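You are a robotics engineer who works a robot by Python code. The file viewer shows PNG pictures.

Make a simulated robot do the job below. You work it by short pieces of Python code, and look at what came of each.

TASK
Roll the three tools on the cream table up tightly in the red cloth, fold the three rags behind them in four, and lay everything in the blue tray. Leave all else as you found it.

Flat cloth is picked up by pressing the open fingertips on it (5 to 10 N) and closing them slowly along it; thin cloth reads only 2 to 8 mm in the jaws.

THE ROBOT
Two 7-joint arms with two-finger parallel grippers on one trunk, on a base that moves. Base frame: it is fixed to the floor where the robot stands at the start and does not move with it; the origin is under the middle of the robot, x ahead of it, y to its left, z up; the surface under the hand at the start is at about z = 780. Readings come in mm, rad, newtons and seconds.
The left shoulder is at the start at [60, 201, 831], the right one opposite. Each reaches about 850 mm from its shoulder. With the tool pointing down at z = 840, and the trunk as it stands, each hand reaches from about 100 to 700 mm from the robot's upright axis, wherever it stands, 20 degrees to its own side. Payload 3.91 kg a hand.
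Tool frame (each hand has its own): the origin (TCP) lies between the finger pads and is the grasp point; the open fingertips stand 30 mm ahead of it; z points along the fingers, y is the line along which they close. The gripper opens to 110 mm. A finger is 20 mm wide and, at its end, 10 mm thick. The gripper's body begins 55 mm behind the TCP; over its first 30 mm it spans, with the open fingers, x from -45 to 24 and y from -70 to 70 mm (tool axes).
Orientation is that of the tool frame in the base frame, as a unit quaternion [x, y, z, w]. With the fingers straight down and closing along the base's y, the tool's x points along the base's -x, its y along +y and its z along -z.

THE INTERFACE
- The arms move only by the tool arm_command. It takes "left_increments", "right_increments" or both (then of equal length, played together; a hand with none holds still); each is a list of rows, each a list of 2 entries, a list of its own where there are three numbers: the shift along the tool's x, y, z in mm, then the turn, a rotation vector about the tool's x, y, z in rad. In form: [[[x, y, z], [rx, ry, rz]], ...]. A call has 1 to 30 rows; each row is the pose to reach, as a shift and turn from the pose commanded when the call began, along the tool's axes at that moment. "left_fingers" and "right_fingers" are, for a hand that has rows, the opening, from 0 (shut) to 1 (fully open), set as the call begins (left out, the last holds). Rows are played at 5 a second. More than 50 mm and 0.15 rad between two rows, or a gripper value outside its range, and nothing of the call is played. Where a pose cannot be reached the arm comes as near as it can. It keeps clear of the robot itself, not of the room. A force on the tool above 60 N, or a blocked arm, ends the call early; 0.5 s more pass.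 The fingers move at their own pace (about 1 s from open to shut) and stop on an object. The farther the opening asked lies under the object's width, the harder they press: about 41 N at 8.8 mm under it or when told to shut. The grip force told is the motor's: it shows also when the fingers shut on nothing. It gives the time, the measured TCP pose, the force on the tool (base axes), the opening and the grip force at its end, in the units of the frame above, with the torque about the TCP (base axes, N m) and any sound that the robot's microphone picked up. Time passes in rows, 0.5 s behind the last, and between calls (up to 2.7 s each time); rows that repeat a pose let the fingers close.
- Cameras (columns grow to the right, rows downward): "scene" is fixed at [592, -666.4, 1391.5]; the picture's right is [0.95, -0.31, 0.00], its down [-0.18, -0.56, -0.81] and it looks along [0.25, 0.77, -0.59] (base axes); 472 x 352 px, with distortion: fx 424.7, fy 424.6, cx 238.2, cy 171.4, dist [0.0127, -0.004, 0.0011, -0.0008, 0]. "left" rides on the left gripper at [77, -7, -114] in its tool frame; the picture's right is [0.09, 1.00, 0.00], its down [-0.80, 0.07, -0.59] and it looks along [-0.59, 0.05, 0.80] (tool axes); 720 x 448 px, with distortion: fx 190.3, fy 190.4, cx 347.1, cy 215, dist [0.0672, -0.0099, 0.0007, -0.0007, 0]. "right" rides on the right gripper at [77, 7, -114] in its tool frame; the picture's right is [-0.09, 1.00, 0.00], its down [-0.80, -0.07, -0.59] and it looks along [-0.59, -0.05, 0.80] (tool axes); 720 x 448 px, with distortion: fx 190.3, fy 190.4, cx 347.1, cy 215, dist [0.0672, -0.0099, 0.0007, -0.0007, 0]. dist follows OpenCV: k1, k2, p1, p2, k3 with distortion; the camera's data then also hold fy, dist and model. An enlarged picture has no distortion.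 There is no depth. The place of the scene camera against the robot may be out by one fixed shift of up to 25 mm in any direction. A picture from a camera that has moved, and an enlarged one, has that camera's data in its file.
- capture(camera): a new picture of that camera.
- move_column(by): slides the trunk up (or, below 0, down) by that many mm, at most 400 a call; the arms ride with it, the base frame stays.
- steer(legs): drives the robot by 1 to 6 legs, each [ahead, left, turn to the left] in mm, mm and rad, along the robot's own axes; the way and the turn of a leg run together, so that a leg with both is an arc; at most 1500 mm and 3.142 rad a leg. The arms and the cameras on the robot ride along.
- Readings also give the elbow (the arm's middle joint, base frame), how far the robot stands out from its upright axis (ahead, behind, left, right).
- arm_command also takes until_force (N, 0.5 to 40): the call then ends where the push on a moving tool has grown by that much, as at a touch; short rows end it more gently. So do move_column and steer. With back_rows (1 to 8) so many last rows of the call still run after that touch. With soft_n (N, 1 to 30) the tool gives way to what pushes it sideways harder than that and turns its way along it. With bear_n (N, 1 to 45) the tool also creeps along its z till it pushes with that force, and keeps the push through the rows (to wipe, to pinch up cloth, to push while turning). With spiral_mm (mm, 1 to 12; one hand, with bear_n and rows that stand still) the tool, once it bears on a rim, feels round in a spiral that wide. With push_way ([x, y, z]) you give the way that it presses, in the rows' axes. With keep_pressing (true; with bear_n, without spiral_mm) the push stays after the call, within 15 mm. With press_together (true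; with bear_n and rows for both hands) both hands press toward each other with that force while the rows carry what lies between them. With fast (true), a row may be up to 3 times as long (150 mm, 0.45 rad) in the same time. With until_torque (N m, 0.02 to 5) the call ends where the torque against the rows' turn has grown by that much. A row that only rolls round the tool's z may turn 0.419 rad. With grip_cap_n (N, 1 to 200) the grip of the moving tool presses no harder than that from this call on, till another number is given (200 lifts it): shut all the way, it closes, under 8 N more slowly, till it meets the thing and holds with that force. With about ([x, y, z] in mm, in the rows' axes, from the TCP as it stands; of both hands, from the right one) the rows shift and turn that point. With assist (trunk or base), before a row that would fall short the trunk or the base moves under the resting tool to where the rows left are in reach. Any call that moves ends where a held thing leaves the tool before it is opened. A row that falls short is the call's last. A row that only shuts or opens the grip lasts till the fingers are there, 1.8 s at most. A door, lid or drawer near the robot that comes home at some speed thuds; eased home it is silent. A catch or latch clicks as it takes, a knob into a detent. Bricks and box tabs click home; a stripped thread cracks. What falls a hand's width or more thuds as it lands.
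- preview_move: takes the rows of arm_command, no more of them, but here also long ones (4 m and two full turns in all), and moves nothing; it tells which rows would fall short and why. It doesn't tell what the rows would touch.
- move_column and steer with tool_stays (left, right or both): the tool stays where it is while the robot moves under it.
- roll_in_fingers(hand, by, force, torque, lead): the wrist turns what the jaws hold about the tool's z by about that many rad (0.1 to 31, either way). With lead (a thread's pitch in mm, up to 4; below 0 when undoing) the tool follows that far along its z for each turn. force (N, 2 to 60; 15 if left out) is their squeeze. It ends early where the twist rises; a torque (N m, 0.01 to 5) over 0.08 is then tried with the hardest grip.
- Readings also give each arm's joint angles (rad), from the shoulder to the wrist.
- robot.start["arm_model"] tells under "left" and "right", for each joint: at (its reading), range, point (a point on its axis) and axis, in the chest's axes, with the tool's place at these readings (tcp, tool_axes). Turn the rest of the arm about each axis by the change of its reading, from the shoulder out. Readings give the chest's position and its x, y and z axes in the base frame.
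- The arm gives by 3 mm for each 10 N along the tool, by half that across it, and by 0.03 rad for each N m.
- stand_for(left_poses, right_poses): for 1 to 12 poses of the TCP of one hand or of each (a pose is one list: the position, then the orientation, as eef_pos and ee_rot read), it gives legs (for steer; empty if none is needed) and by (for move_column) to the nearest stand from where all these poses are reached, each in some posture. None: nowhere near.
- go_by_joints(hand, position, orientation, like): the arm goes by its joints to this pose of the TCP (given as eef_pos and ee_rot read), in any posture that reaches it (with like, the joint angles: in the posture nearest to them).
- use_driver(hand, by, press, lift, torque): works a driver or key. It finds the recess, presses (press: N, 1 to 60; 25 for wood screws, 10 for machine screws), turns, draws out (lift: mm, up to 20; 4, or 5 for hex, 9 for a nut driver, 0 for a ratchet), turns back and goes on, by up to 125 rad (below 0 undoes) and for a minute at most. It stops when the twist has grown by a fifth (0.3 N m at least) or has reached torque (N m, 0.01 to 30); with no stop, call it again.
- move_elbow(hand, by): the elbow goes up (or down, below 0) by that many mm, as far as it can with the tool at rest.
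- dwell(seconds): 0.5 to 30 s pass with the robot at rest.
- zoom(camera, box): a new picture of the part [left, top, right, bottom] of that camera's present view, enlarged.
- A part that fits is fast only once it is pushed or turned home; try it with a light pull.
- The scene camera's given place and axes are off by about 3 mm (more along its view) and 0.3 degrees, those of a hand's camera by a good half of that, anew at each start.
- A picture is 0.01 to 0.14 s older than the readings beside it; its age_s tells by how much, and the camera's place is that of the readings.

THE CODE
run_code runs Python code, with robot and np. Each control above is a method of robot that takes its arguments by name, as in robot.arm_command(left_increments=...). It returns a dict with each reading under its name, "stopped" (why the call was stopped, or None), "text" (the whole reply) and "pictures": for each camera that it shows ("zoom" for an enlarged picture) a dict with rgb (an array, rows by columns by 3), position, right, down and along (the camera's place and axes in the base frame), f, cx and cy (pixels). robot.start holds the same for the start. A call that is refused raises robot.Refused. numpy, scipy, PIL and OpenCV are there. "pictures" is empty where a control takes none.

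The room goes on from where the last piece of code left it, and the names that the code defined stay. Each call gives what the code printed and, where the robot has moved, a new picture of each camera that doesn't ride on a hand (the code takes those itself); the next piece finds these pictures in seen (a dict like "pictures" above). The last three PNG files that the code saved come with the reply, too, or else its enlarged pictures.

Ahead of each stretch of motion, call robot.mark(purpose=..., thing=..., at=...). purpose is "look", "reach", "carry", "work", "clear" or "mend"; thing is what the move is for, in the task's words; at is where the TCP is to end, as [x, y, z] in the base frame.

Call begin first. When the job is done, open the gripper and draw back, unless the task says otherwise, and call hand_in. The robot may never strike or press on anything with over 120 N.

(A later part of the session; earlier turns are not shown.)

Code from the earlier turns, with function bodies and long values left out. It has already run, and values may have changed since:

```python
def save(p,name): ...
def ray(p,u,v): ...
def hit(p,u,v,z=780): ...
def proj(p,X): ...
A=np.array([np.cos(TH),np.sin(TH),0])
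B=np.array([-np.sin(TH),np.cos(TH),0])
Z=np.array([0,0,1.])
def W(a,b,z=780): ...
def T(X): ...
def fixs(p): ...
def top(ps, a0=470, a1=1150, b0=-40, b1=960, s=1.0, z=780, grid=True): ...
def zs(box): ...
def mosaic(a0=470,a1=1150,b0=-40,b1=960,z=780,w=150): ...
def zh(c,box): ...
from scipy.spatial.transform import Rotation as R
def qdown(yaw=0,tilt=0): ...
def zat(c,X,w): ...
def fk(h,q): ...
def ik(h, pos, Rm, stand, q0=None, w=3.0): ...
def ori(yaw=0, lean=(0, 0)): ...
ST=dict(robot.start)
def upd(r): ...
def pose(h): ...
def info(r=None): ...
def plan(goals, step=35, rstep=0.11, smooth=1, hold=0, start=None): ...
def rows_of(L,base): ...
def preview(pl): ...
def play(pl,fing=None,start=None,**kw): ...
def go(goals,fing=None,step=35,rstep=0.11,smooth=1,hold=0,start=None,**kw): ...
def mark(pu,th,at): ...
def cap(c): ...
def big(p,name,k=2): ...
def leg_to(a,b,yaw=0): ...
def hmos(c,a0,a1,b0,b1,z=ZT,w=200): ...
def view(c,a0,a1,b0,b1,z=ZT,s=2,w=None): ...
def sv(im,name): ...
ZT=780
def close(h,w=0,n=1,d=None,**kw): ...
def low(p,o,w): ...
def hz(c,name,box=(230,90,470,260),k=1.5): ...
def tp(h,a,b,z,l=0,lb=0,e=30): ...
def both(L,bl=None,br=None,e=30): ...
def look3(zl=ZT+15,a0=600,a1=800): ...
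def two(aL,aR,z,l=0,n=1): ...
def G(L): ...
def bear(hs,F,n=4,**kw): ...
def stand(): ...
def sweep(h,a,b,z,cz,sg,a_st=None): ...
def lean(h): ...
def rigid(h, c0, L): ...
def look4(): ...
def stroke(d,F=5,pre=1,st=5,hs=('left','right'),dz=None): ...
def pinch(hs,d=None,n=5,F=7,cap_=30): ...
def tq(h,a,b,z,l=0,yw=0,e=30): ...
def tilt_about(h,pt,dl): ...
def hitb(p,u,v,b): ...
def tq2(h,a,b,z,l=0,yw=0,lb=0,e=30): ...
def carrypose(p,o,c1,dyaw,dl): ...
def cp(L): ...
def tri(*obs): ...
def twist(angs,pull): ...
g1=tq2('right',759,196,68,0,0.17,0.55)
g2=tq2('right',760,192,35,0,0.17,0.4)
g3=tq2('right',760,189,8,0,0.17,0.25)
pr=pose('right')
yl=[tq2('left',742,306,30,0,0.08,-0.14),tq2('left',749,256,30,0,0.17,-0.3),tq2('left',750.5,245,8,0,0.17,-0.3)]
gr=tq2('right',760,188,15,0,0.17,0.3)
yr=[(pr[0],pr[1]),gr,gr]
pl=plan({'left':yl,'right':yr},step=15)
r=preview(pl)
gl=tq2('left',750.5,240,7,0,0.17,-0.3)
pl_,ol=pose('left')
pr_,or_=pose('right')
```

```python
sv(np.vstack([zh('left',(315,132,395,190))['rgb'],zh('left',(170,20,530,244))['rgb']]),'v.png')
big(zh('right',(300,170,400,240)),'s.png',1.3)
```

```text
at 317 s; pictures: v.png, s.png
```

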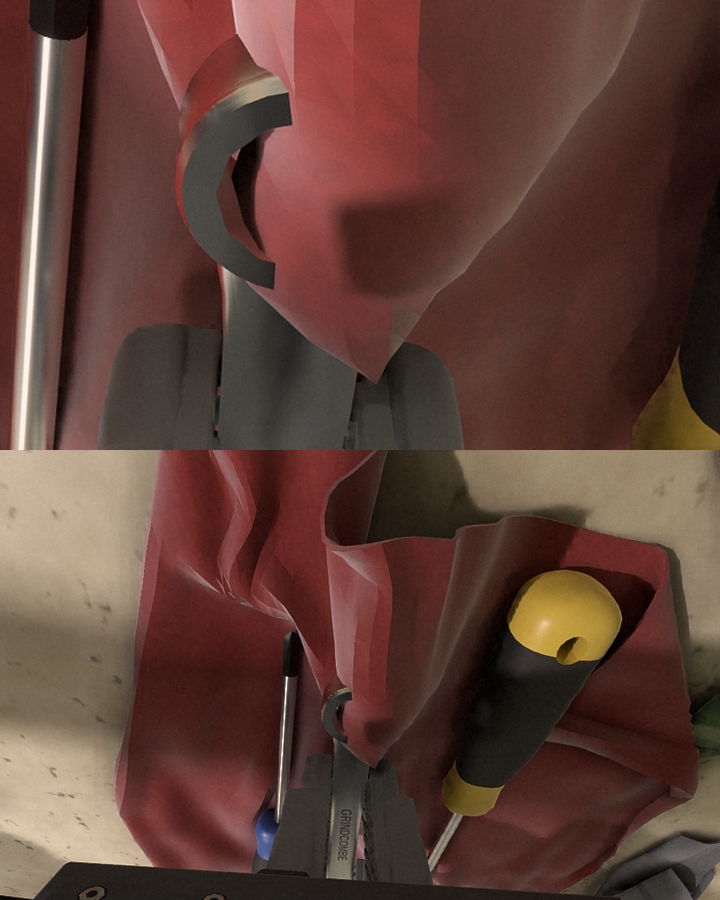

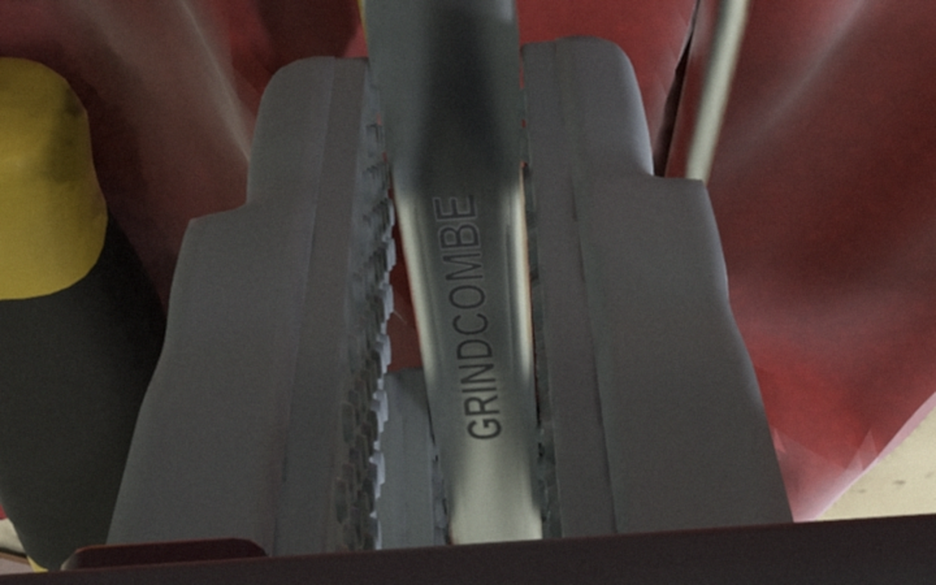

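```python
pL=zh('left',(250,100,450,224)); pR=zh('right',(200,60,500,246)); pS=zs([150,150,370,310])
print('jaw',tri((pR,331,155),(pS,466/2.2,372/2.2)))
for z in (38,42,46,50): print(z,np.round(T(hit(pL,340,205,ZT+z)),1))
for h in ('left','right'):
    p,o=pose(h); print(h,np.round(T(p+o.apply([0,0,30])),1))
```

```text
jaw (array([770.2, 133.2,  49.6]), array([0.3, 0.3]))
38 [740.9 268.4 818. ]
42 [740.4 271.3 822. ]
46 [739.8 274.2 826. ]
50 [739.2 277.2 830. ]
left [750.2 240.2 816.9]
right [759.2 188.5 823.7]
at 317 s; pictures: 1016_zoom.png, 1017_zoom.png, 1018_zoom.png
```

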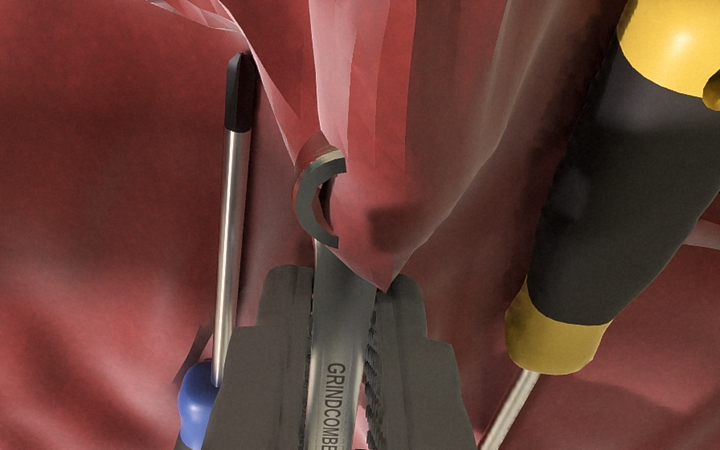

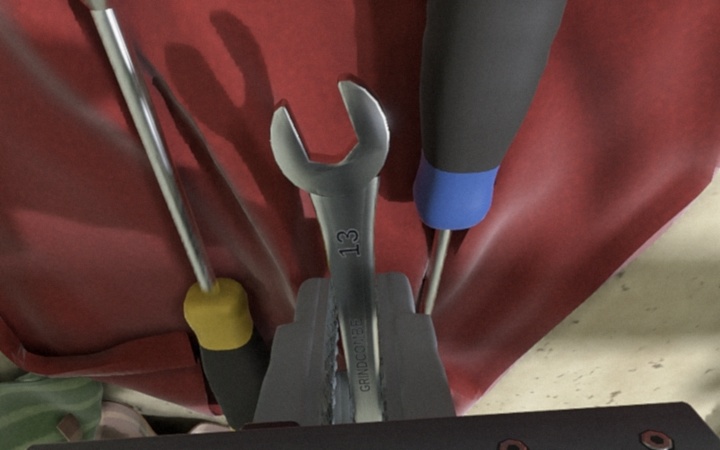

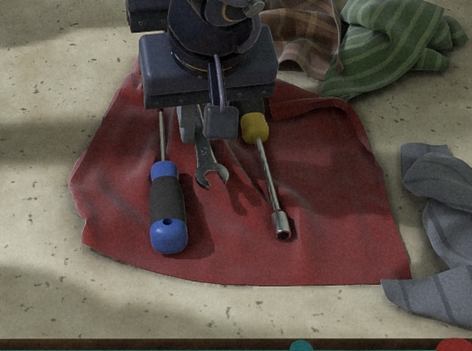

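```python
g1=tq2('right',757,200,40,0,0.17,0.45); g2=tq2('right',754.8,214,34,0,0.17,0.6)
p,o=pose('right')
pl=plan({'right':[(p,o,2),g1,g2]},step=10,rstep=0.1)
r=preview(pl); print(r['text'][:400])
if 'every row' in r['text']:
    mark('mend','wrench',g2[0])
    play(pl,fing={'right':22}); close('right',0,2,grip_cap_n=200); info()
    p,o=pose('left')
    yl=[(p,o,2),tq2('left',747,255,52,0,0.15,-0.33),tq2('left',742,290,50,0,0.1,-0.35),tq2('left',741,292,30,0,0.1,-0.35)]
    pl=plan({'left':yl},step=15)
    r=preview(pl); print(r['text'][:400])
    if 'every row' in r['text']:
        mark('mend','red cloth',yl[-1][0])
        play(pl,fing={'left':38}); info()
sv(np.vstack([zh('left',(230,100,470,250))['rgb'],zh('right',(250,100,450,224))['rgb']]),'v.png')
```

```text
preview: every row is in reach
every row is in reach
["right joints allow a turn about the tool's z of: [5.411, -2.269]", 'stops so far: 1']
t=321.8 stop=None
 left: [749.3 248.8 847.2] z[ 0.05 -0.29 -0.95] x[-0.16  0.94 -0.3 ] F[ 1.2  0.1 -1.1] w=12.2 g=24.4 q=[-0.3   0.9   0.04  1.66 -0.15  0.6  -1.07]
 right: [758.3 196.5 836.7] z[-0.1   0.56 -0.82] x[ 0.14 -0.81 -0.57] F[-0.9 -0.4 -0.1] w=12.8 g=41.4 q=[ 0.33  0.92  0.5   1.71 -0.26  0.61 -1.42]
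preview: every row is in reach
every row is in reach
["left joints allow a turn about the tool's z of: [2.443, -5.236]", 'stops so far: 1']
t=324.8 stop=None
 left: [739.6 302.4 837.8] z[ 0.03 -0.34 -0.94] x[-0.1   0.93 -0.34] F[ 0.2 -0.   0.3] w=38.0 g=0.0 q=[-0.1   0.85  0.12  1.72 -0.16  0.58 -1.28]
 right: [758.5 196.8 836.5] z[-0.1   0.56 -0.82] x[ 0.14 -0.81 -0.57] F[ 0.2 -0.3  0. ] w=12.8 g=40.8 q=[ 0.33  0.92  0.5   1.71 -0.26  0.61 -1.42]
at 325 s; pictures: scene, v.png
```

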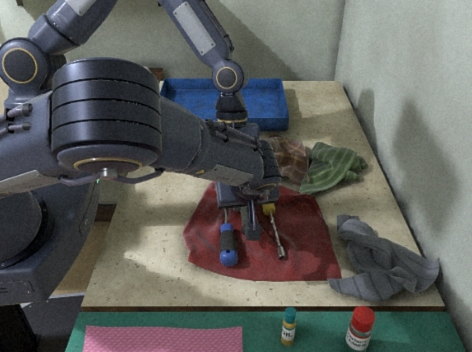

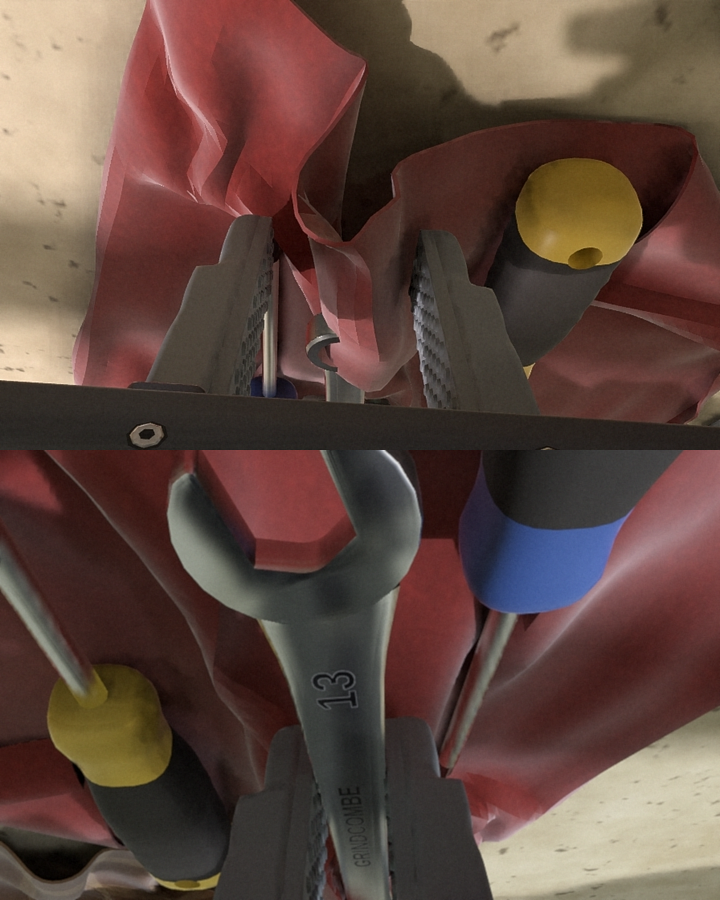

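```python
pL=zh('left',(230,100,470,250)); print([np.round(hitb(pL,335,352,b),1) for b in (262,272)])
gl=tq2('left',741,290,6,0,0.1,-0.35)
mark('mend','red cloth',gl[0])
go({'left':[gl]},step=8,fing={'left':32},until_force=6)
bear(['left'],18,n=5,keep_pressing=True); info()
p,o=pose('right')
o2=R.from_rotvec(0.15*(np.cos(0.17)*A+np.sin(0.17)*B))*o
tg=p+24*Z+6*B-1*A
pl=plan({'right':[(tg,o2)]},step=3,smooth=0); print(preview(pl)['text'][:200])
mark('mend','wrench',tg)
play(pl,until_force=15); info()
sv(np.vstack([zh('left',(230,100,470,250))['rgb'],zh('right',(250,100,450,224))['rgb']]),'v.png')
```

```text
[array([741.3, 262. , 822.7]), array([739.9, 272. , 829.2])]
["left joints allow a turn about the tool's z of: [2.443, -5.236]", 'stops so far: 1']
t=327.8 stop=None
 left: [741.8 297.4 812.7] z[ 0.03 -0.34 -0.94] x[-0.09  0.93 -0.35] F[-1.4  2.1 18.4] w=32.1 g=0.0 q=[-0.09  0.92  0.12  1.71 -0.18  0.53 -1.28]
 right: [758.4 196.8 836. ] z[-0.1   0.55 -0.83] x[ 0.14 -0.82 -0.56] F[-0.2  0.2 -0.2] w=12.8 g=41.2 q=[ 0.33  0.93  0.5   1.71 -0.26  0.61 -1.41]
preview: every row is in reach
every row is in reach
["right joints allow a turn about the tool's z of: [5.411, -2.094]", 'stops so far: 1']
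t=330.1 stop=None
 left: [741.9 297.3 812.7] z[ 0.04 -0.34 -0.94] x[-0.09  0.93 -0.35] F[-1.   1.6 18.7] w=32.1 g=0.7 q=[-0.09  0.92  0.12  1.71 -0.17  0.53 -1.28]
 right: [756.7 202.3 861.5] z[-0.11  0.67 -0.73] x[ 0.13 -0.72 -0.68] F[ 0.  -0.4 -2.8] w=13.0 g=41.4 q=[ 0.45  0.94  0.63  1.71 -0.18  0.65 -1.51]
at 330 s; pictures: scene, v.png
```

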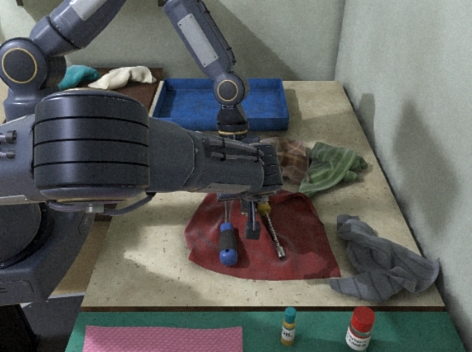

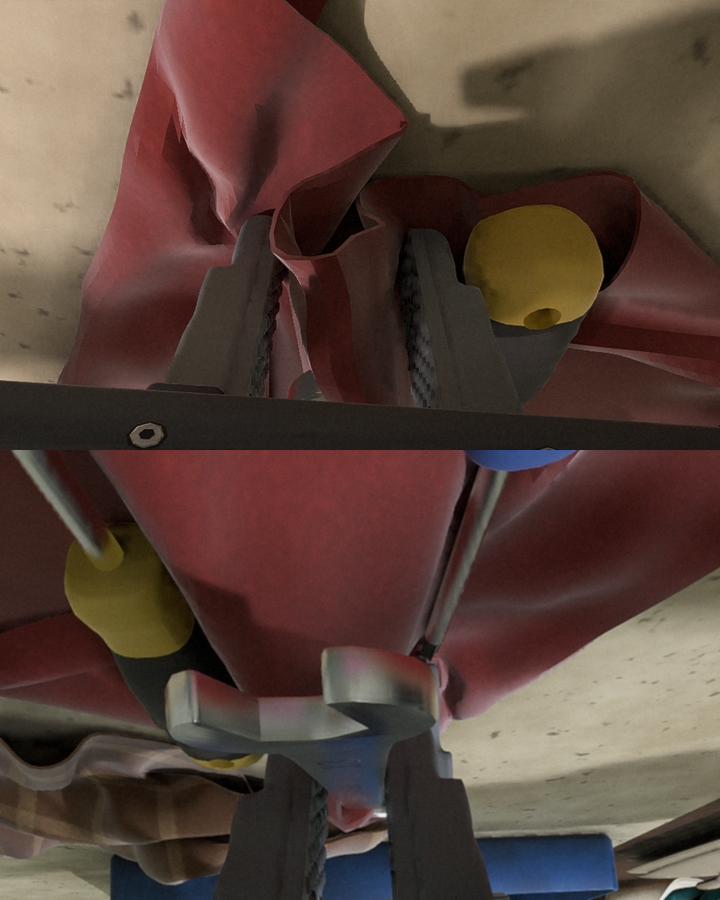

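```python
print({k:v for k,v in ST.items() if 'elbow' in k} if isinstance(ST,dict) else ST)
p,o=pose('right'); tip=p+o.apply([0,0,30]); print(np.round(T(tip),1))
g1=tq2('right',752,230,66,0,0.17,0.9); g2=tq2('right',750,238,76,0,0.17,1.02)
pl=plan({'right':[g1,g2]},step=4,rstep=0.03,smooth=0); r=preview(pl); print(r['text'][:300])
if 'every row' in r['text']:
    mark('mend','wrench',g2[0])
    r=play(pl,until_force=20); info(); print(np.round(T(np.array(r['right_elbow'])),0) if 'right_elbow' in r else [k for k in r])
    sv(np.vstack([zh('left',(230,100,470,250))['rgb'],zh('right',(250,100,450,224))['rgb']]),'v.png')
```

```text
{'left_elbow': [690.0, 290.0, 1242.0], 'right_elbow': [549.0, -325.0, 1187.0]}
[753.3 222.4 839.5]
preview: every row is in reach
every row is in reach
["right joints allow a turn about the tool's z of: [5.585, -2.094]", 'stops so far: 1']
t=332.8 stop=None
 left: [742.  297.4 812.7] z[ 0.04 -0.34 -0.94] x[-0.09  0.93 -0.35] F[-1.4  2.1 18.7] w=32.1 g=0.0 q=[-0.09  0.92  0.12  1.71 -0.17  0.53 -1.28]
 right: [755.3 212.4 870.8] z[-0.14  0.83 -0.53] x[ 0.09 -0.52 -0.85] F[-0.6 -1.8 -6. ] w=13.2 g=40.9 q=[ 0.64  1.09  0.81  1.69 -0.08  0.69 -1.68]
[ 623. -182. 1128.]
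at 333 s; pictures: scene, v.png
```

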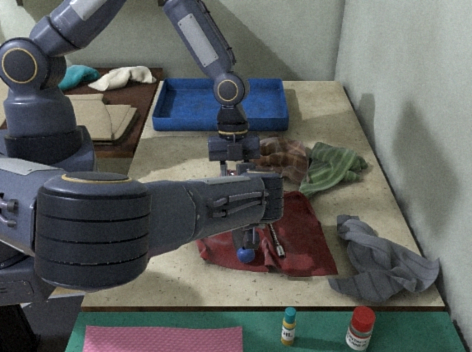

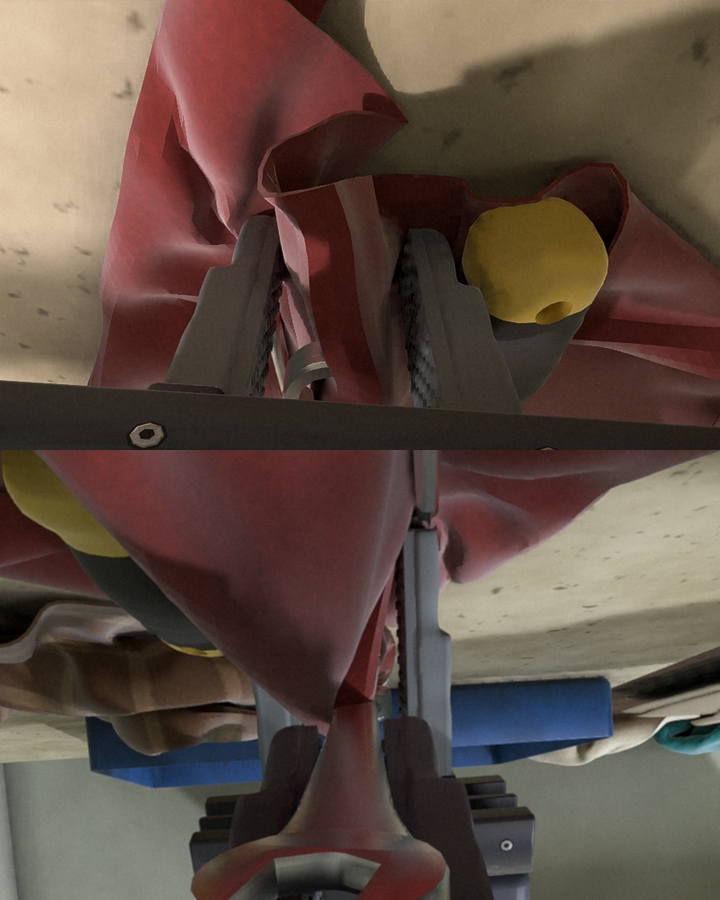

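```python
p,o=pose('right'); tg=p+20*Z+8*B-1.4*A
pl=plan({'right':[(tg,o)]},step=2.5,smooth=0); r=preview(pl); print(r['text'][:300])
mark('mend','wrench',tg)
r=play(pl,until_force=16); info()
sv(np.vstack([zh('left',(230,100,470,250))['rgb'],zh('right',(290,130,420,211))['rgb']]),'v.png')
big(zs([150,130,370,310]),'s.png',2.2)
```

```text
preview: every row is in reach
every row is in reach
["right joints allow a turn about the tool's z of: [5.411, -2.094]", 'stops so far: 1']
t=335.7 stop=None
 left: [742.6 297.4 812.7] z[ 0.04 -0.34 -0.94] x[-0.09  0.93 -0.35] F[ 1.   2.8 18.1] w=31.9 g=0.0 q=[-0.09  0.92  0.12  1.71 -0.18  0.53 -1.28]
 right: [753.5 220.9 893. ] z[-0.14  0.84 -0.52] x[ 0.09 -0.51 -0.86] F[-0.3 -0.4 -0.5] w=13.2 g=41.3 q=[ 0.62  1.06  0.84  1.7  -0.06  0.69 -1.65]
at 336 s; pictures: scene, v.png, s.png
```

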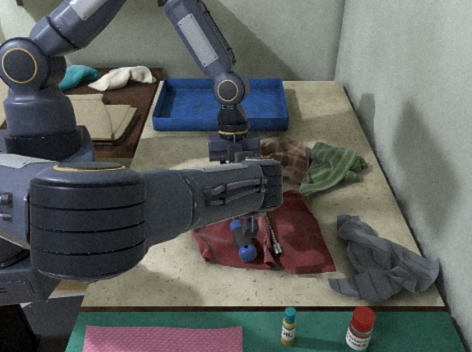

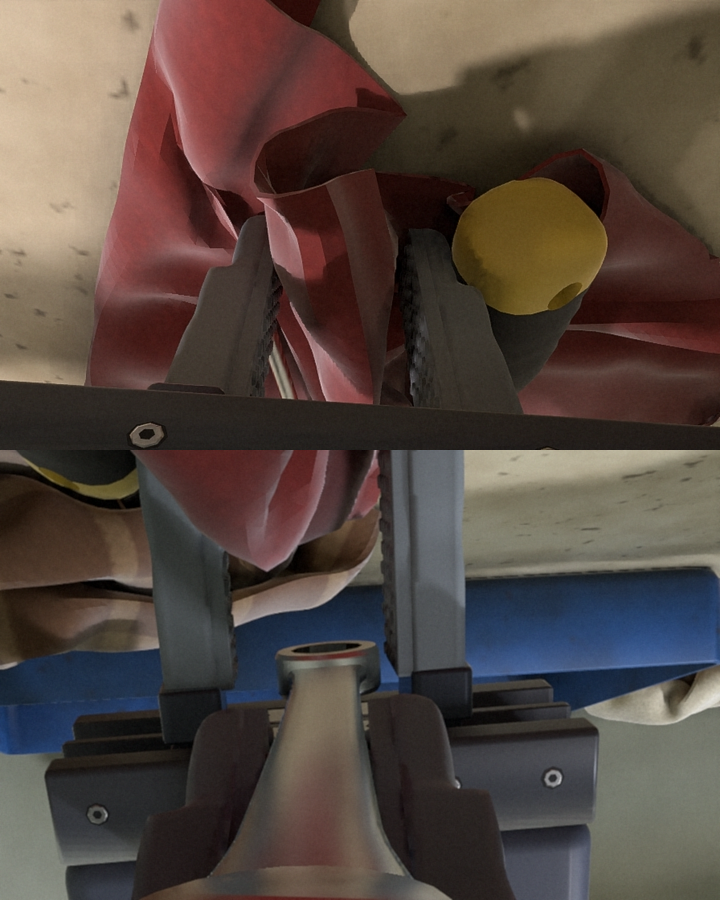

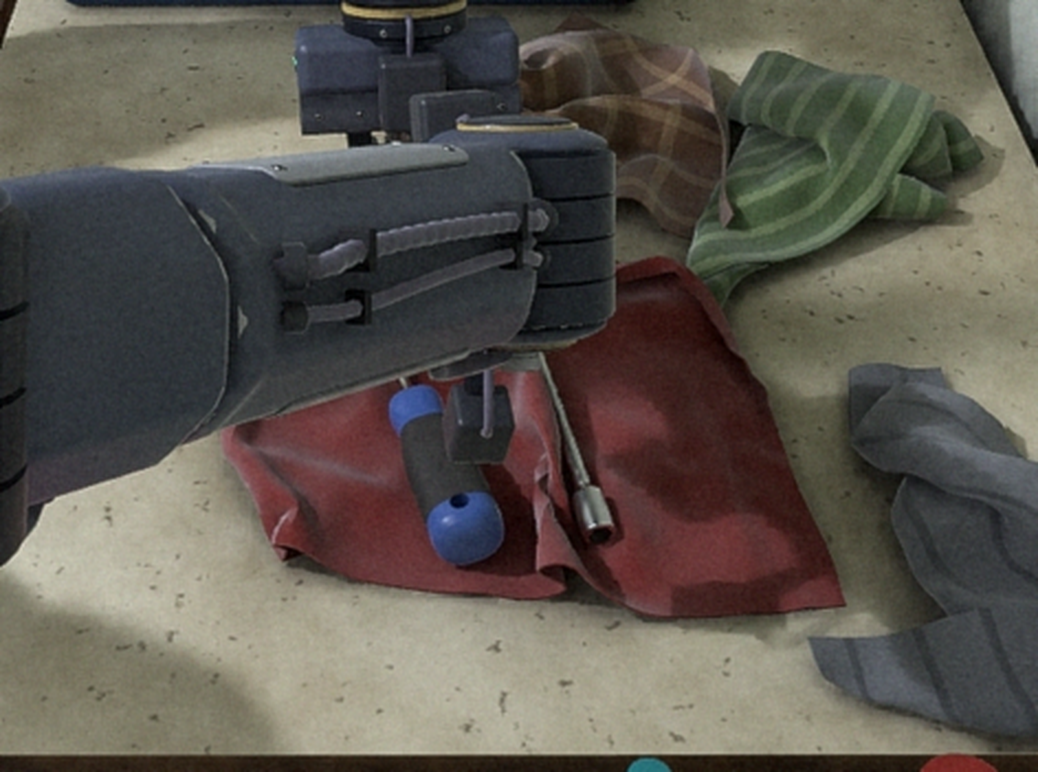

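```python
pR=zh('right',(290,130,420,211)); d=ray(pR,326,205)[0]; 
ringX=pR['position']+d*214/np.linalg.norm(d); print('ring',np.round(T(ringX),1))
p,o=pose('right'); gp=p+o.apply([0,0,18]); print('grip',np.round(T(gp),1),'tip',np.round(T(p+o.apply([0,0,30])),1))
u=ringX-gp; print(np.linalg.norm(u), u@A,u@B,u[2])
big(cap('right'),'v.png',1.5)
```

```text
ring [740.2 293.1 853.7]
grip [750.9 236.1 883.7] tip [749.1 246.2 877.4]
65.25120993027808 -10.705412745099123 56.97596280455913 -29.94752406820612
at 336 s; pictures: v.png
```

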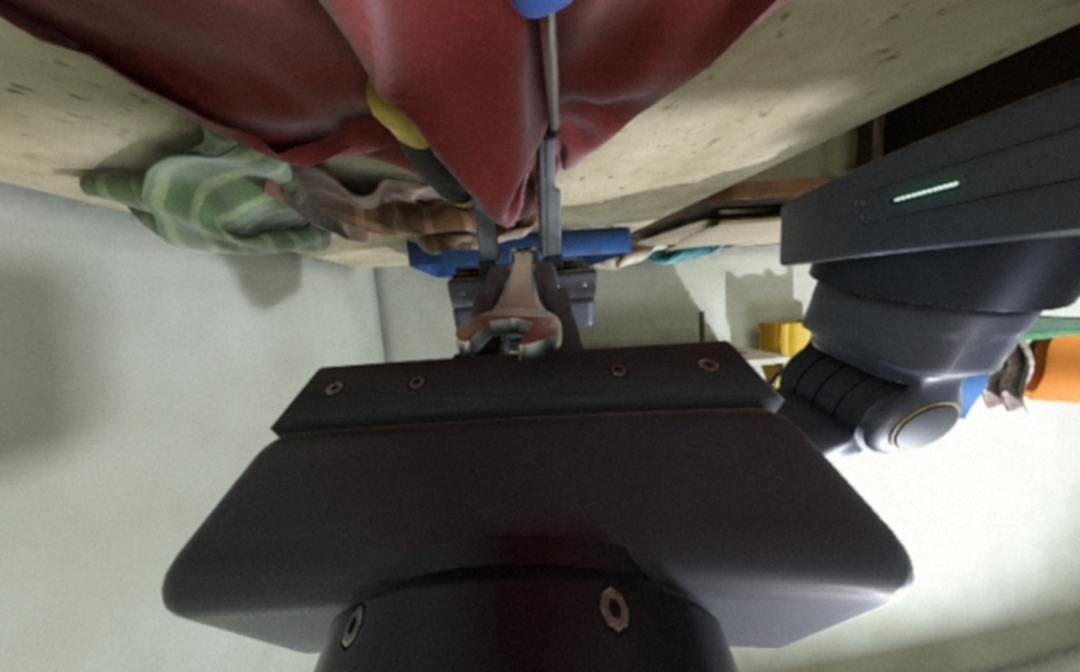

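```python
gl=tq2('left',744,271,78.5,0,0.18,-0.45)
pl=plan({'left':[tq2('left',742,284,40,0,0.14,-0.38),gl]},step=18); r=preview(pl); print(r['text'][:300])
if 'every row' in r['text']:
    mark('mend','wrench',gl[0])
    play(pl,fing={'left':34}); info()
    sv(np.vstack([zh('left',(250,100,450,224))['rgb'],zh('right',(290,130,420,211))['rgb']]),'v.png')
```

```text
preview: every row is in reach
every row is in reach
["left joints allow a turn about the tool's z of: [2.443, -5.061]", 'stops so far: 1']
t=337.5 stop=None
 left: [740.5 282.7 878.4] z[ 0.07 -0.43 -0.9 ] x[-0.17  0.89 -0.43] F[-0.4 -0.1 -0.1] w=34.0 g=0.1 q=[-0.08  0.77  0.2   1.75 -0.09  0.59 -1.23]
 right: [753.7 220.5 892. ] z[-0.15  0.84 -0.52] x[ 0.09 -0.51 -0.85] F[-0.2 -0.3 -0.6] w=13.0 g=40.7 q=[ 0.62  1.05  0.84  1.7  -0.06  0.69 -1.65]
at 337 s; pictures: scene, v.png
```

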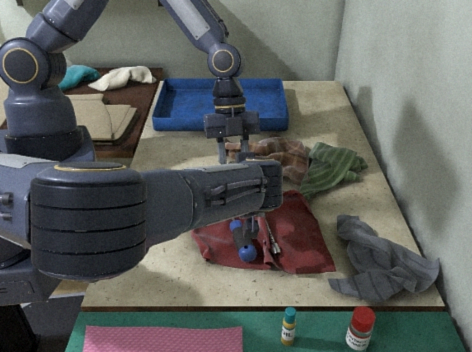

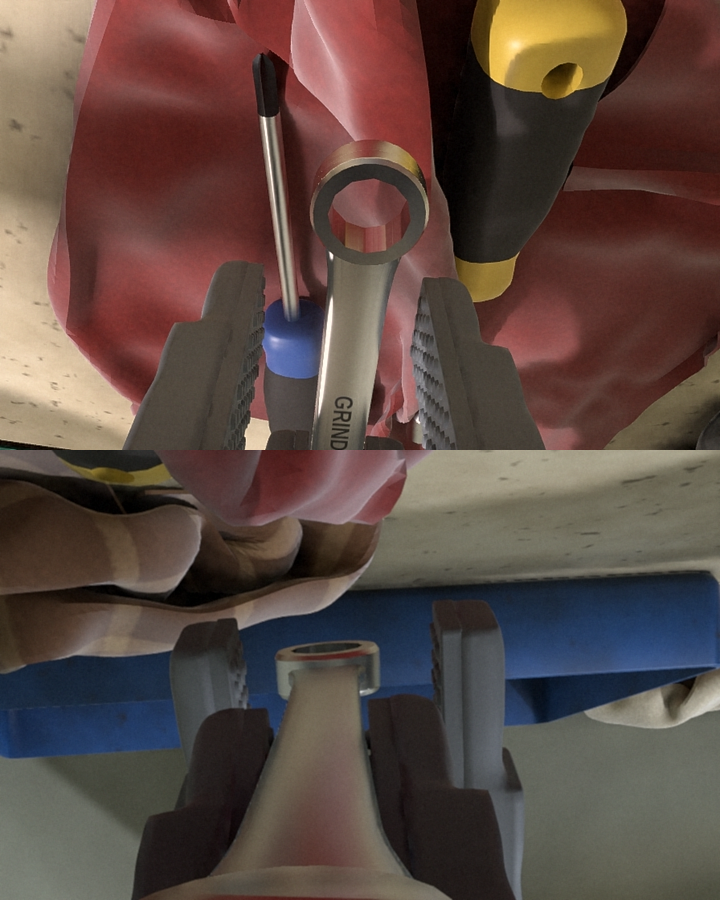

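```python
gl=tq2('left',745.5,271,77.5,0,0.18,-0.45)
go({'left':[gl]},step=8,smooth=0,fing={'left':22}); close('left',0,2,grip_cap_n=200); info()
pr=pose('right'); pL_=pose('left')
yr=[(pr[0],pr[1],2),(pr[0]+28*Z-14*B,pr[1]),tq2('right',750,150,165,0,0.1,0.75),tq2('right',720,20,215,0,0,0.2)]
yl=[(pL_[0],pL_[1],2),pL_,tq2('left',735,295,88,0,0.15,-0.4),tq2('left',655,455,75,0,0.03,-0.05)]
pl=plan({'left':yl,'right':yr},step=32); r=preview(pl); print(r['text'][:300],len(pl['left']))
if 'every row' in r['text']:
    mark('mend','wrench',yl[-1][0])
    r=play(pl,fing={'right':45}); info(); print(np.round(T(np.array(r['left_elbow']))))
    big(zs([130,130,370,310]),'s.png',2.2)
    sv(np.vstack([zh('left',(130,20,560,288))['rgb'],zh('right',(170,60,530,284))['rgb']]),'v.png')
```

```text
["left joints allow a turn about the tool's z of: [2.443, -5.061]", 'stops so far: 1']
t=339.4 stop=None
 left: [742.9 283.9 884.5] z[ 0.08 -0.43 -0.9 ] x[-0.16  0.89 -0.43] F[-0.1  0.1 -0.3] w=11.8 g=41.1 q=[-0.07  0.76  0.2   1.74 -0.09  0.61 -1.23]
 right: [753.8 220.5 892. ] z[-0.15  0.84 -0.52] x[ 0.09 -0.51 -0.85] F[-0.1 -0.  -0.4] w=13.0 g=41.0 q=[ 0.62  1.05  0.84  1.7  -0.06  0.69 -1.65]
preview: every row is in reach
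every row is in reach 14
["left joints allow a turn about the tool's z of: [2.269, -5.585]", "right joints allow a turn about the tool's z of: [4.363, -2.443]", 'stops so far: 1']
t=343.1 stop=None
 left: [654.8 456.4 884.4] z[ 0.   -0.05 -1.  ] x[-0.03  1.   -0.05] F[-0.  -0.6 -1.1] w=11.8 g=40.6 q=[-0.03  0.48 -0.04  2.   -0.44  0.71 -1.31]
 right: [ 720.2   15.1 1024.3] z[-0.    0.19 -0.98] x[-0.   -0.98 -0.19] F[ 0.1 -1.2 -1.7] w=45.1 g=0.1 q=[ 0.58  0.26  0.66  1.79 -0.35  1.16 -1.24]
[ 453.  524. 1323.]
at 343 s; pictures: scene, s.png, v.png
```

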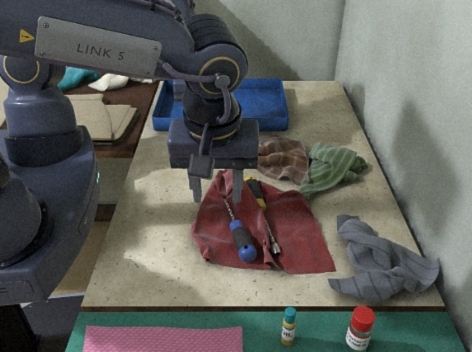

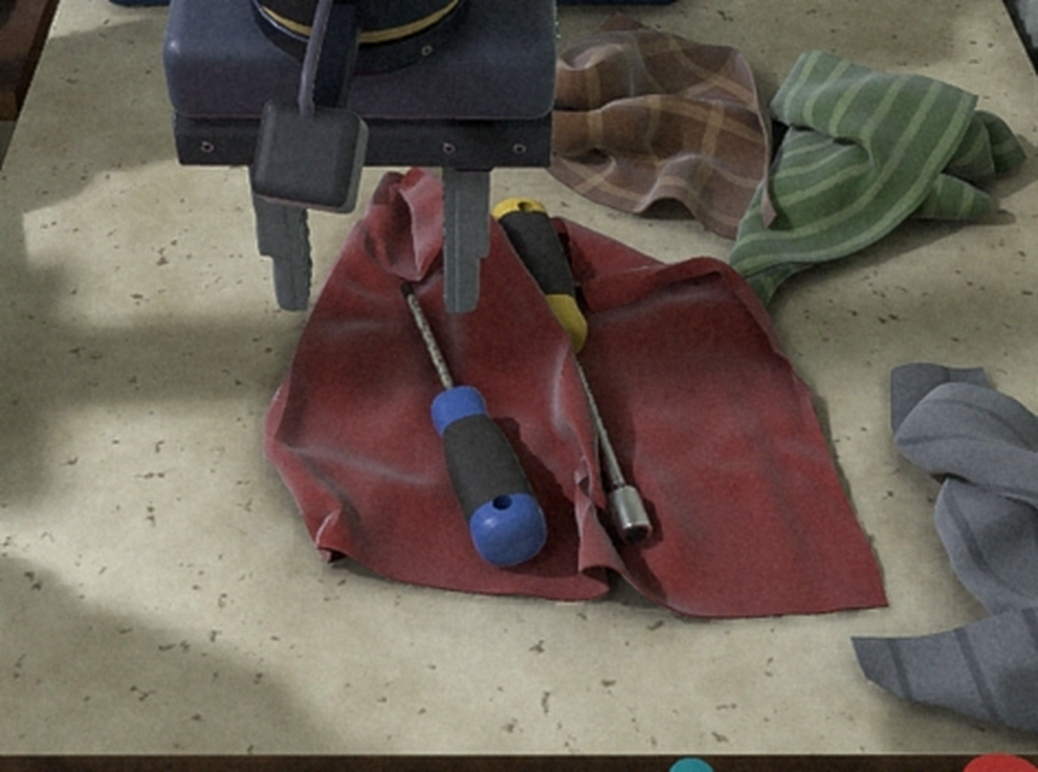

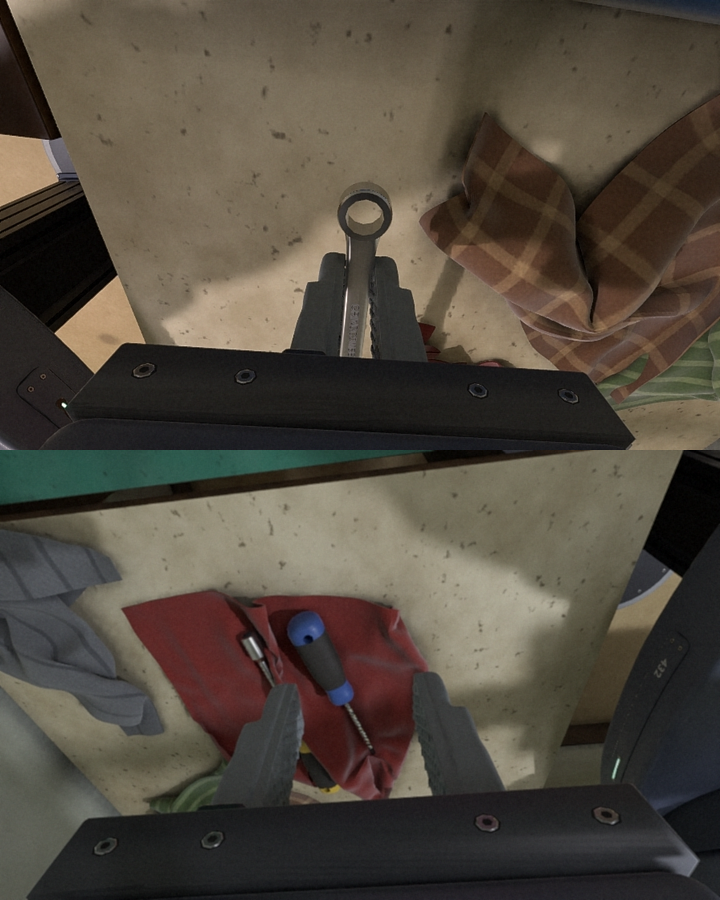

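```python
g1=tq2('left',640,500,35,0,0,0); g2=tq2('left',638,508,8,0,0,0); g3=tq2('left',638,508,1.5,0,0,0)
pl=plan({'left':[g1,g2]},step=25); print(preview(pl)['text'][:200])
mark('mend','wrench',g3[0])
play(pl); go({'left':[g3]},step=3,smooth=0,until_force=4); info()
p,o=pose('left')
yl=[(p,o,2),(p+35*Z,o),tq2('left',660,400,105,0,0,-0.1),tq2('left',690,300,125,0,0,-0.15)]
pl=plan({'left':yl},step=35); print(preview(pl)['text'][:200])
mark('mend','red cloth',yl[-1][0])
play(pl,fing={'left':40},grip_cap_n=30); info()
big(zs([170,130,370,310]),'s.png',2.2)
sv(np.vstack([zh('left',(220,70,520,257))['rgb'],zh('right',(230,110,440,241))['rgb']]),'v.png')
```

```text
preview: every row is in reach
every row is in reach
["left joints allow a turn about the tool's z of: [1.92, -5.934]", 'stops so far: 1']
["left joints allow a turn about the tool's z of: [2.094, -5.934]", 'stops so far: 1']
t=345.7 stop=None
 left: [637.2 507.5 811.5] z[ 0.01  0.   -1.  ] x[-0.01  1.    0.  ] F[-0.6  0.1  1.2] w=11.8 g=41.0 q=[ 0.07  0.63 -0.14  2.04 -0.58  0.48 -1.35]
 right: [ 719.7   15.6 1024.7] z[-0.    0.19 -0.98] x[-0.   -0.98 -0.19] F[-0.  -1.2 -1.6] w=45.1 g=0.1 q=[ 0.58  0.26  0.67  1.79 -0.35  1.16 -1.24]
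preview: every row is in reach
every row is in reach
["left joints allow a turn about the tool's z of: [2.443, -5.236]", 'stops so far: 1']
t=348.9 stop=None
 left: [690.  303.4 932.6] z[-0.01 -0.14 -0.99] x[ 0.    0.99 -0.14] F[ 0.1 -0.2  0.1] w=39.9 g=0.0 q=[-0.31  0.59  0.09  1.82 -0.31  0.86 -1.08]
 right: [ 719.8   15.2 1024.6] z[-0.    0.19 -0.98] x[-0.   -0.98 -0.19] F[-0.1 -1.1 -1.5] w=45.1 g=0.2 q=[ 0.58  0.26  0.67  1.79 -0.35  1.16 -1.24]
at 349 s; pictures: scene, s.png, v.png
```

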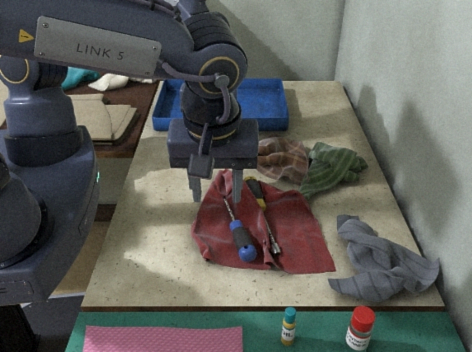

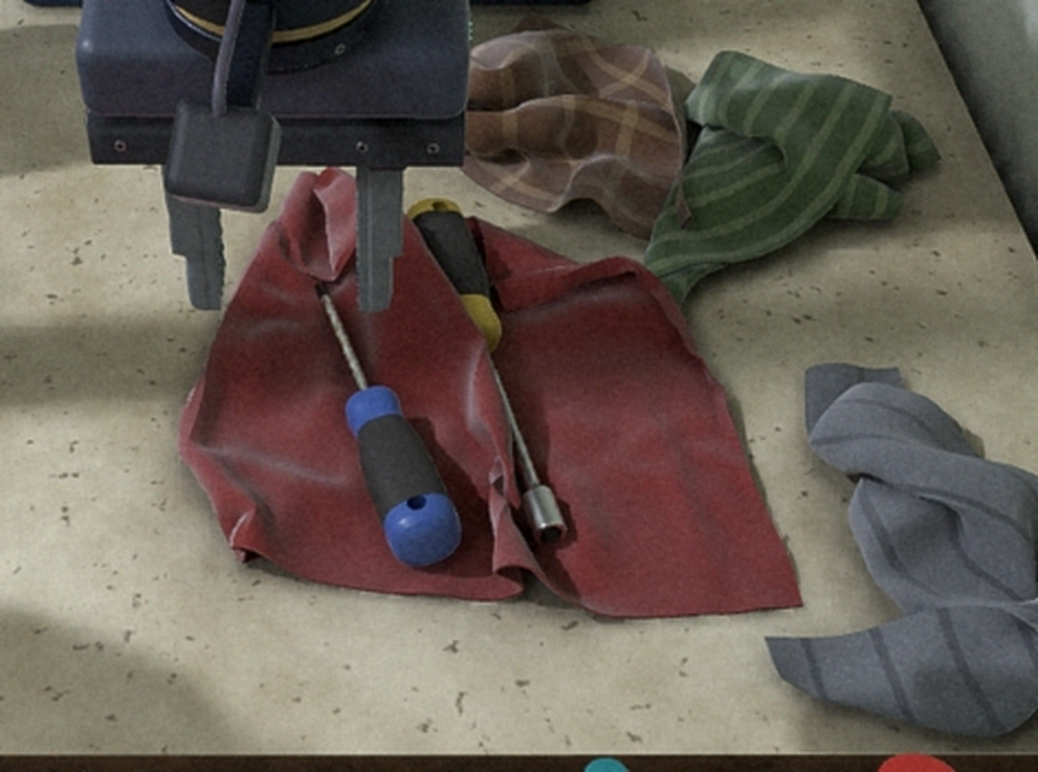

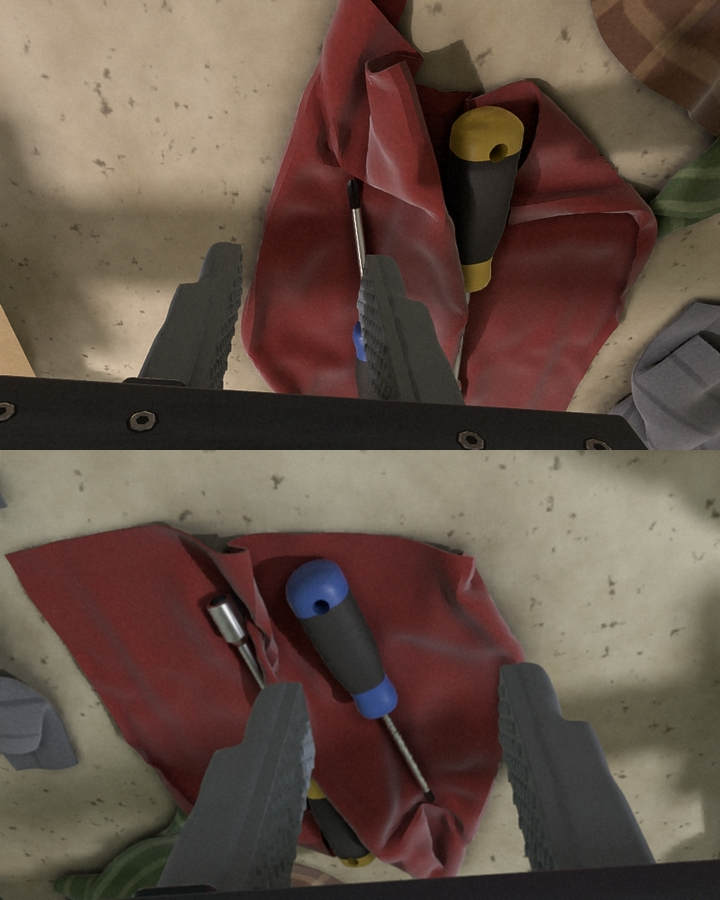

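```python
pS=zs([170,130,370,310]); pL=zh('left',(220,70,520,257)); pR=zh('right',(230,110,440,241))
k=2.2
print('yellow butt',tri((pS,436/k,218/k),(pL,487,140)))
print('yellow neck',tri((pS,480/k,322/k),(pL,476,268)))
print('socket',tri((pS,545/k,515/k),(pR,228,170)))
print('blue butt',tri((pS,423/k,530/k),(pR,316,137)), np.round(T(hit(pS,423/k,530/k,ZT+18)),1), np.round(T(hit(pR,316,137,ZT+18)),1))
print('blue neck',tri((pS,373/k,410/k),(pR,376,247)), np.round(T(hit(pS,373/k,410/k,ZT+16)),1), np.round(T(hit(pR,376,247,ZT+16)),1))
print('blue tip',tri((pS,321/k,286/k),(pL,352,182),(pR,432,352)))
print('ridge peak',tri((pS,408/k,222/k),(pL,440,220)))
sv(view('left',640,940,130,400,z=ZT+18,s=3),'v.png')
```

```text
yellow butt (array([776.1, 314.4,  21. ]), array([2.2, 2.2]))
yellow neck (array([797.5, 237. ,  15. ]), array([1., 1.]))
socket (array([822.6, 113.9,   7.5]), array([0.1, 0.1]))
blue butt (array([767.1,  90.8,  22.3]), array([0.1, 0.1])) [767.3  94.9 798. ] [767.8  93.1 798. ]
blue neck (array([744.7, 165.8,  22.2]), array([0.6, 0.6])) [745.2 172.8 796. ] [744.7 170.2 796. ]
blue tip (array([715.6, 279.4,   4.6]), array([2. , 1.7, 0.9]))
ridge peak (array([759.4, 281.8,  43. ]), array([3.4, 3.4]))
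at 349 s; pictures: v.png
```

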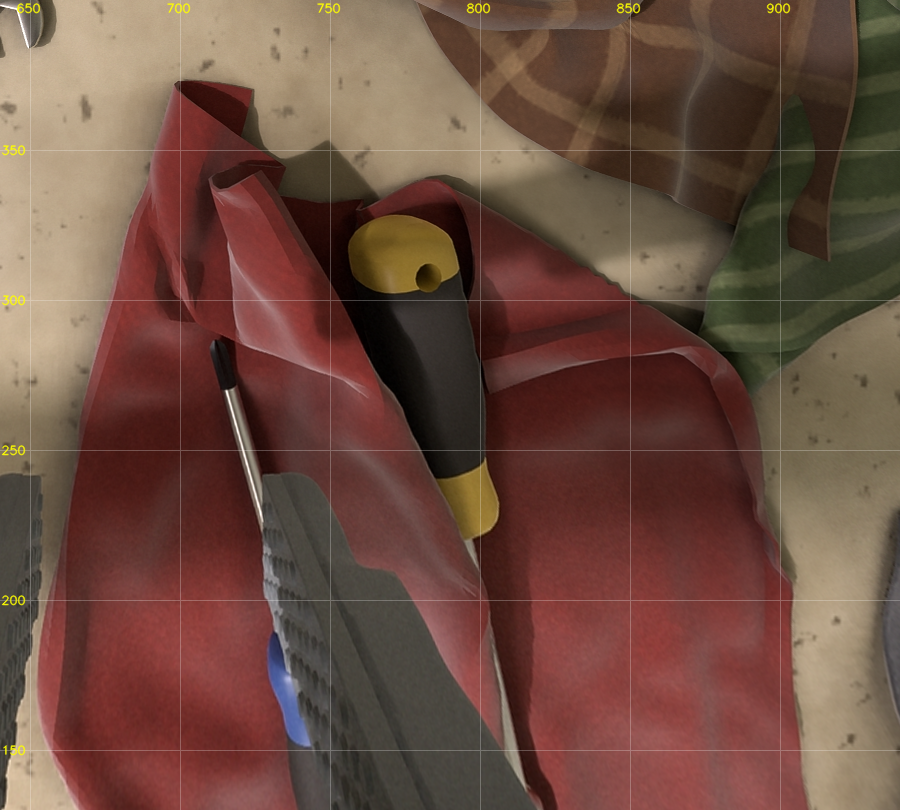

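```python
yl=[tq2('left',770,282,85,0,0.2,-0.15),tq2('left',797,273,52,0,0.265,-0.15),tq2('left',796,272,36,0,0.265,-0.15),tq2('left',787,269,27,0,0.265,-0.15)]
yr=[tq2('right',745,85,120,0,0.18,0.2),tq2('right',755,132,62,0,0.28,0.2),tq2('right',754.5,137,45,0,0.28,0.2),tq2('right',754,139,36,0,0.28,0.2)]
pl=plan({'left':yl,'right':yr},step=32); r=preview(pl); print(r['text'][:300],len(pl['left']))
if 'every row' in r['text']:
    mark('mend','the two drivers',yl[-1][0])
    play(pl,fing={'left':42,'right':46}); info()
    sv(np.vstack([zh('left',(220,70,480,232))['rgb'],zh('right',(220,70,480,232))['rgb']]),'v.png')
```

```text
preview: every row is in reach
every row is in reach 11
["left joints allow a turn about the tool's z of: [2.618, -4.712]", "right joints allow a turn about the tool's z of: [5.411, -2.269]", 'stops so far: 1']
t=351.4 stop=None
 left: [786.4 272.9 837. ] z[ 0.04 -0.15 -0.99] x[-0.25  0.95 -0.16] F[-0.1 -0.3  0.1] w=41.8 g=0.0 q=[-0.32  0.98  0.    1.48 -0.3   0.74 -0.89]
 right: [755.8 133.3 845.1] z[-0.05  0.19 -0.98] x[ 0.27 -0.94 -0.2 ] F[ 0.3 -0.4 -1.1] w=45.1 g=0.1 q=[ 0.27  0.82  0.5   1.76 -0.72  0.82 -1.08]
at 351 s; pictures: scene, v.png
```

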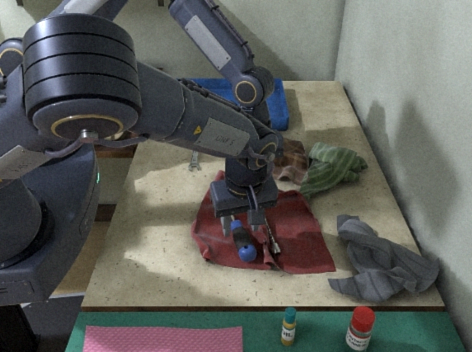

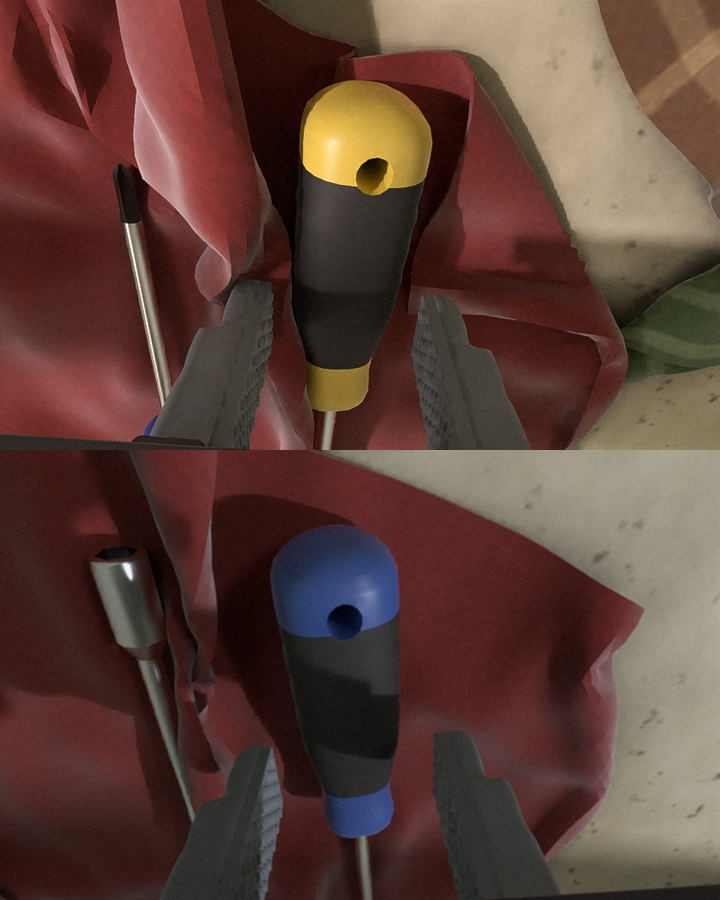

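```python
gl=tq2('left',787,267,10,0,0.265,-0.15); gr=tq2('right',754.5,141,11,0,0.28,0.2)
mark('mend','the two drivers',gl[0])
go({'left':[gl],'right':[gr]},step=12); close(['left','right'],0,2,grip_cap_n=30); info()
yl=[tq2('left',790,267,45,0,0.265,-0.15),tq2('left',775,285,85,0,0.24,-0.15)]
yr=[tq2('right',755,137,45,0,0.28,0.2),tq2('right',742,158,85,0,0.25,0.2)]
go({'left':yl,'right':yr},step=22); info()
big(zs([130,130,370,310]),'s.png',2.2)
sv(np.vstack([zh('left',(170,40,530,264))['rgb'],zh('right',(170,40,530,264))['rgb']]),'v.png')
```

```text
["left joints allow a turn about the tool's z of: [2.618, -4.712]", "right joints allow a turn about the tool's z of: [5.411, -2.269]", 'stops so far: 1']
t=358.2 stop=None
 left: [786.1 271.6 822.4] z[ 0.04 -0.14 -0.99] x[-0.26  0.95 -0.14] F[-1.5  0.1  7.1] w=32.8 g=22.8 q=[-0.32  1.01 -0.01  1.48 -0.3   0.71 -0.87]
 right: [755.5 135.2 820.9] z[-0.05  0.19 -0.98] x[ 0.27 -0.94 -0.2 ] F[ 0.1 -0.6 -1.1] w=32.3 g=24.0 q=[ 0.26  0.87  0.46  1.75 -0.75  0.77 -1.07]
["left joints allow a turn about the tool's z of: [2.443, -4.887]", "right joints allow a turn about the tool's z of: [5.411, -2.269]", 'stops so far: 1']
t=360.2 stop=None
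 left: [773.6 289.6 891.3] z[ 0.04 -0.15 -0.99] x[-0.24  0.96 -0.15] F[-0.2 -0.2 -1.2] w=32.8 g=21.8 q=[-0.32  0.83  0.02  1.54 -0.29  0.83 -0.92]
 right: [743.8 152.5 894.4] z[-0.05  0.19 -0.98] x[ 0.24 -0.95 -0.19] F[ 0.3 -0.7 -2.3] w=32.3 g=24.1 q=[ 0.23  0.73  0.56  1.77 -0.67  0.91 -1.  ]
at 361 s; pictures: scene, s.png, v.png
```

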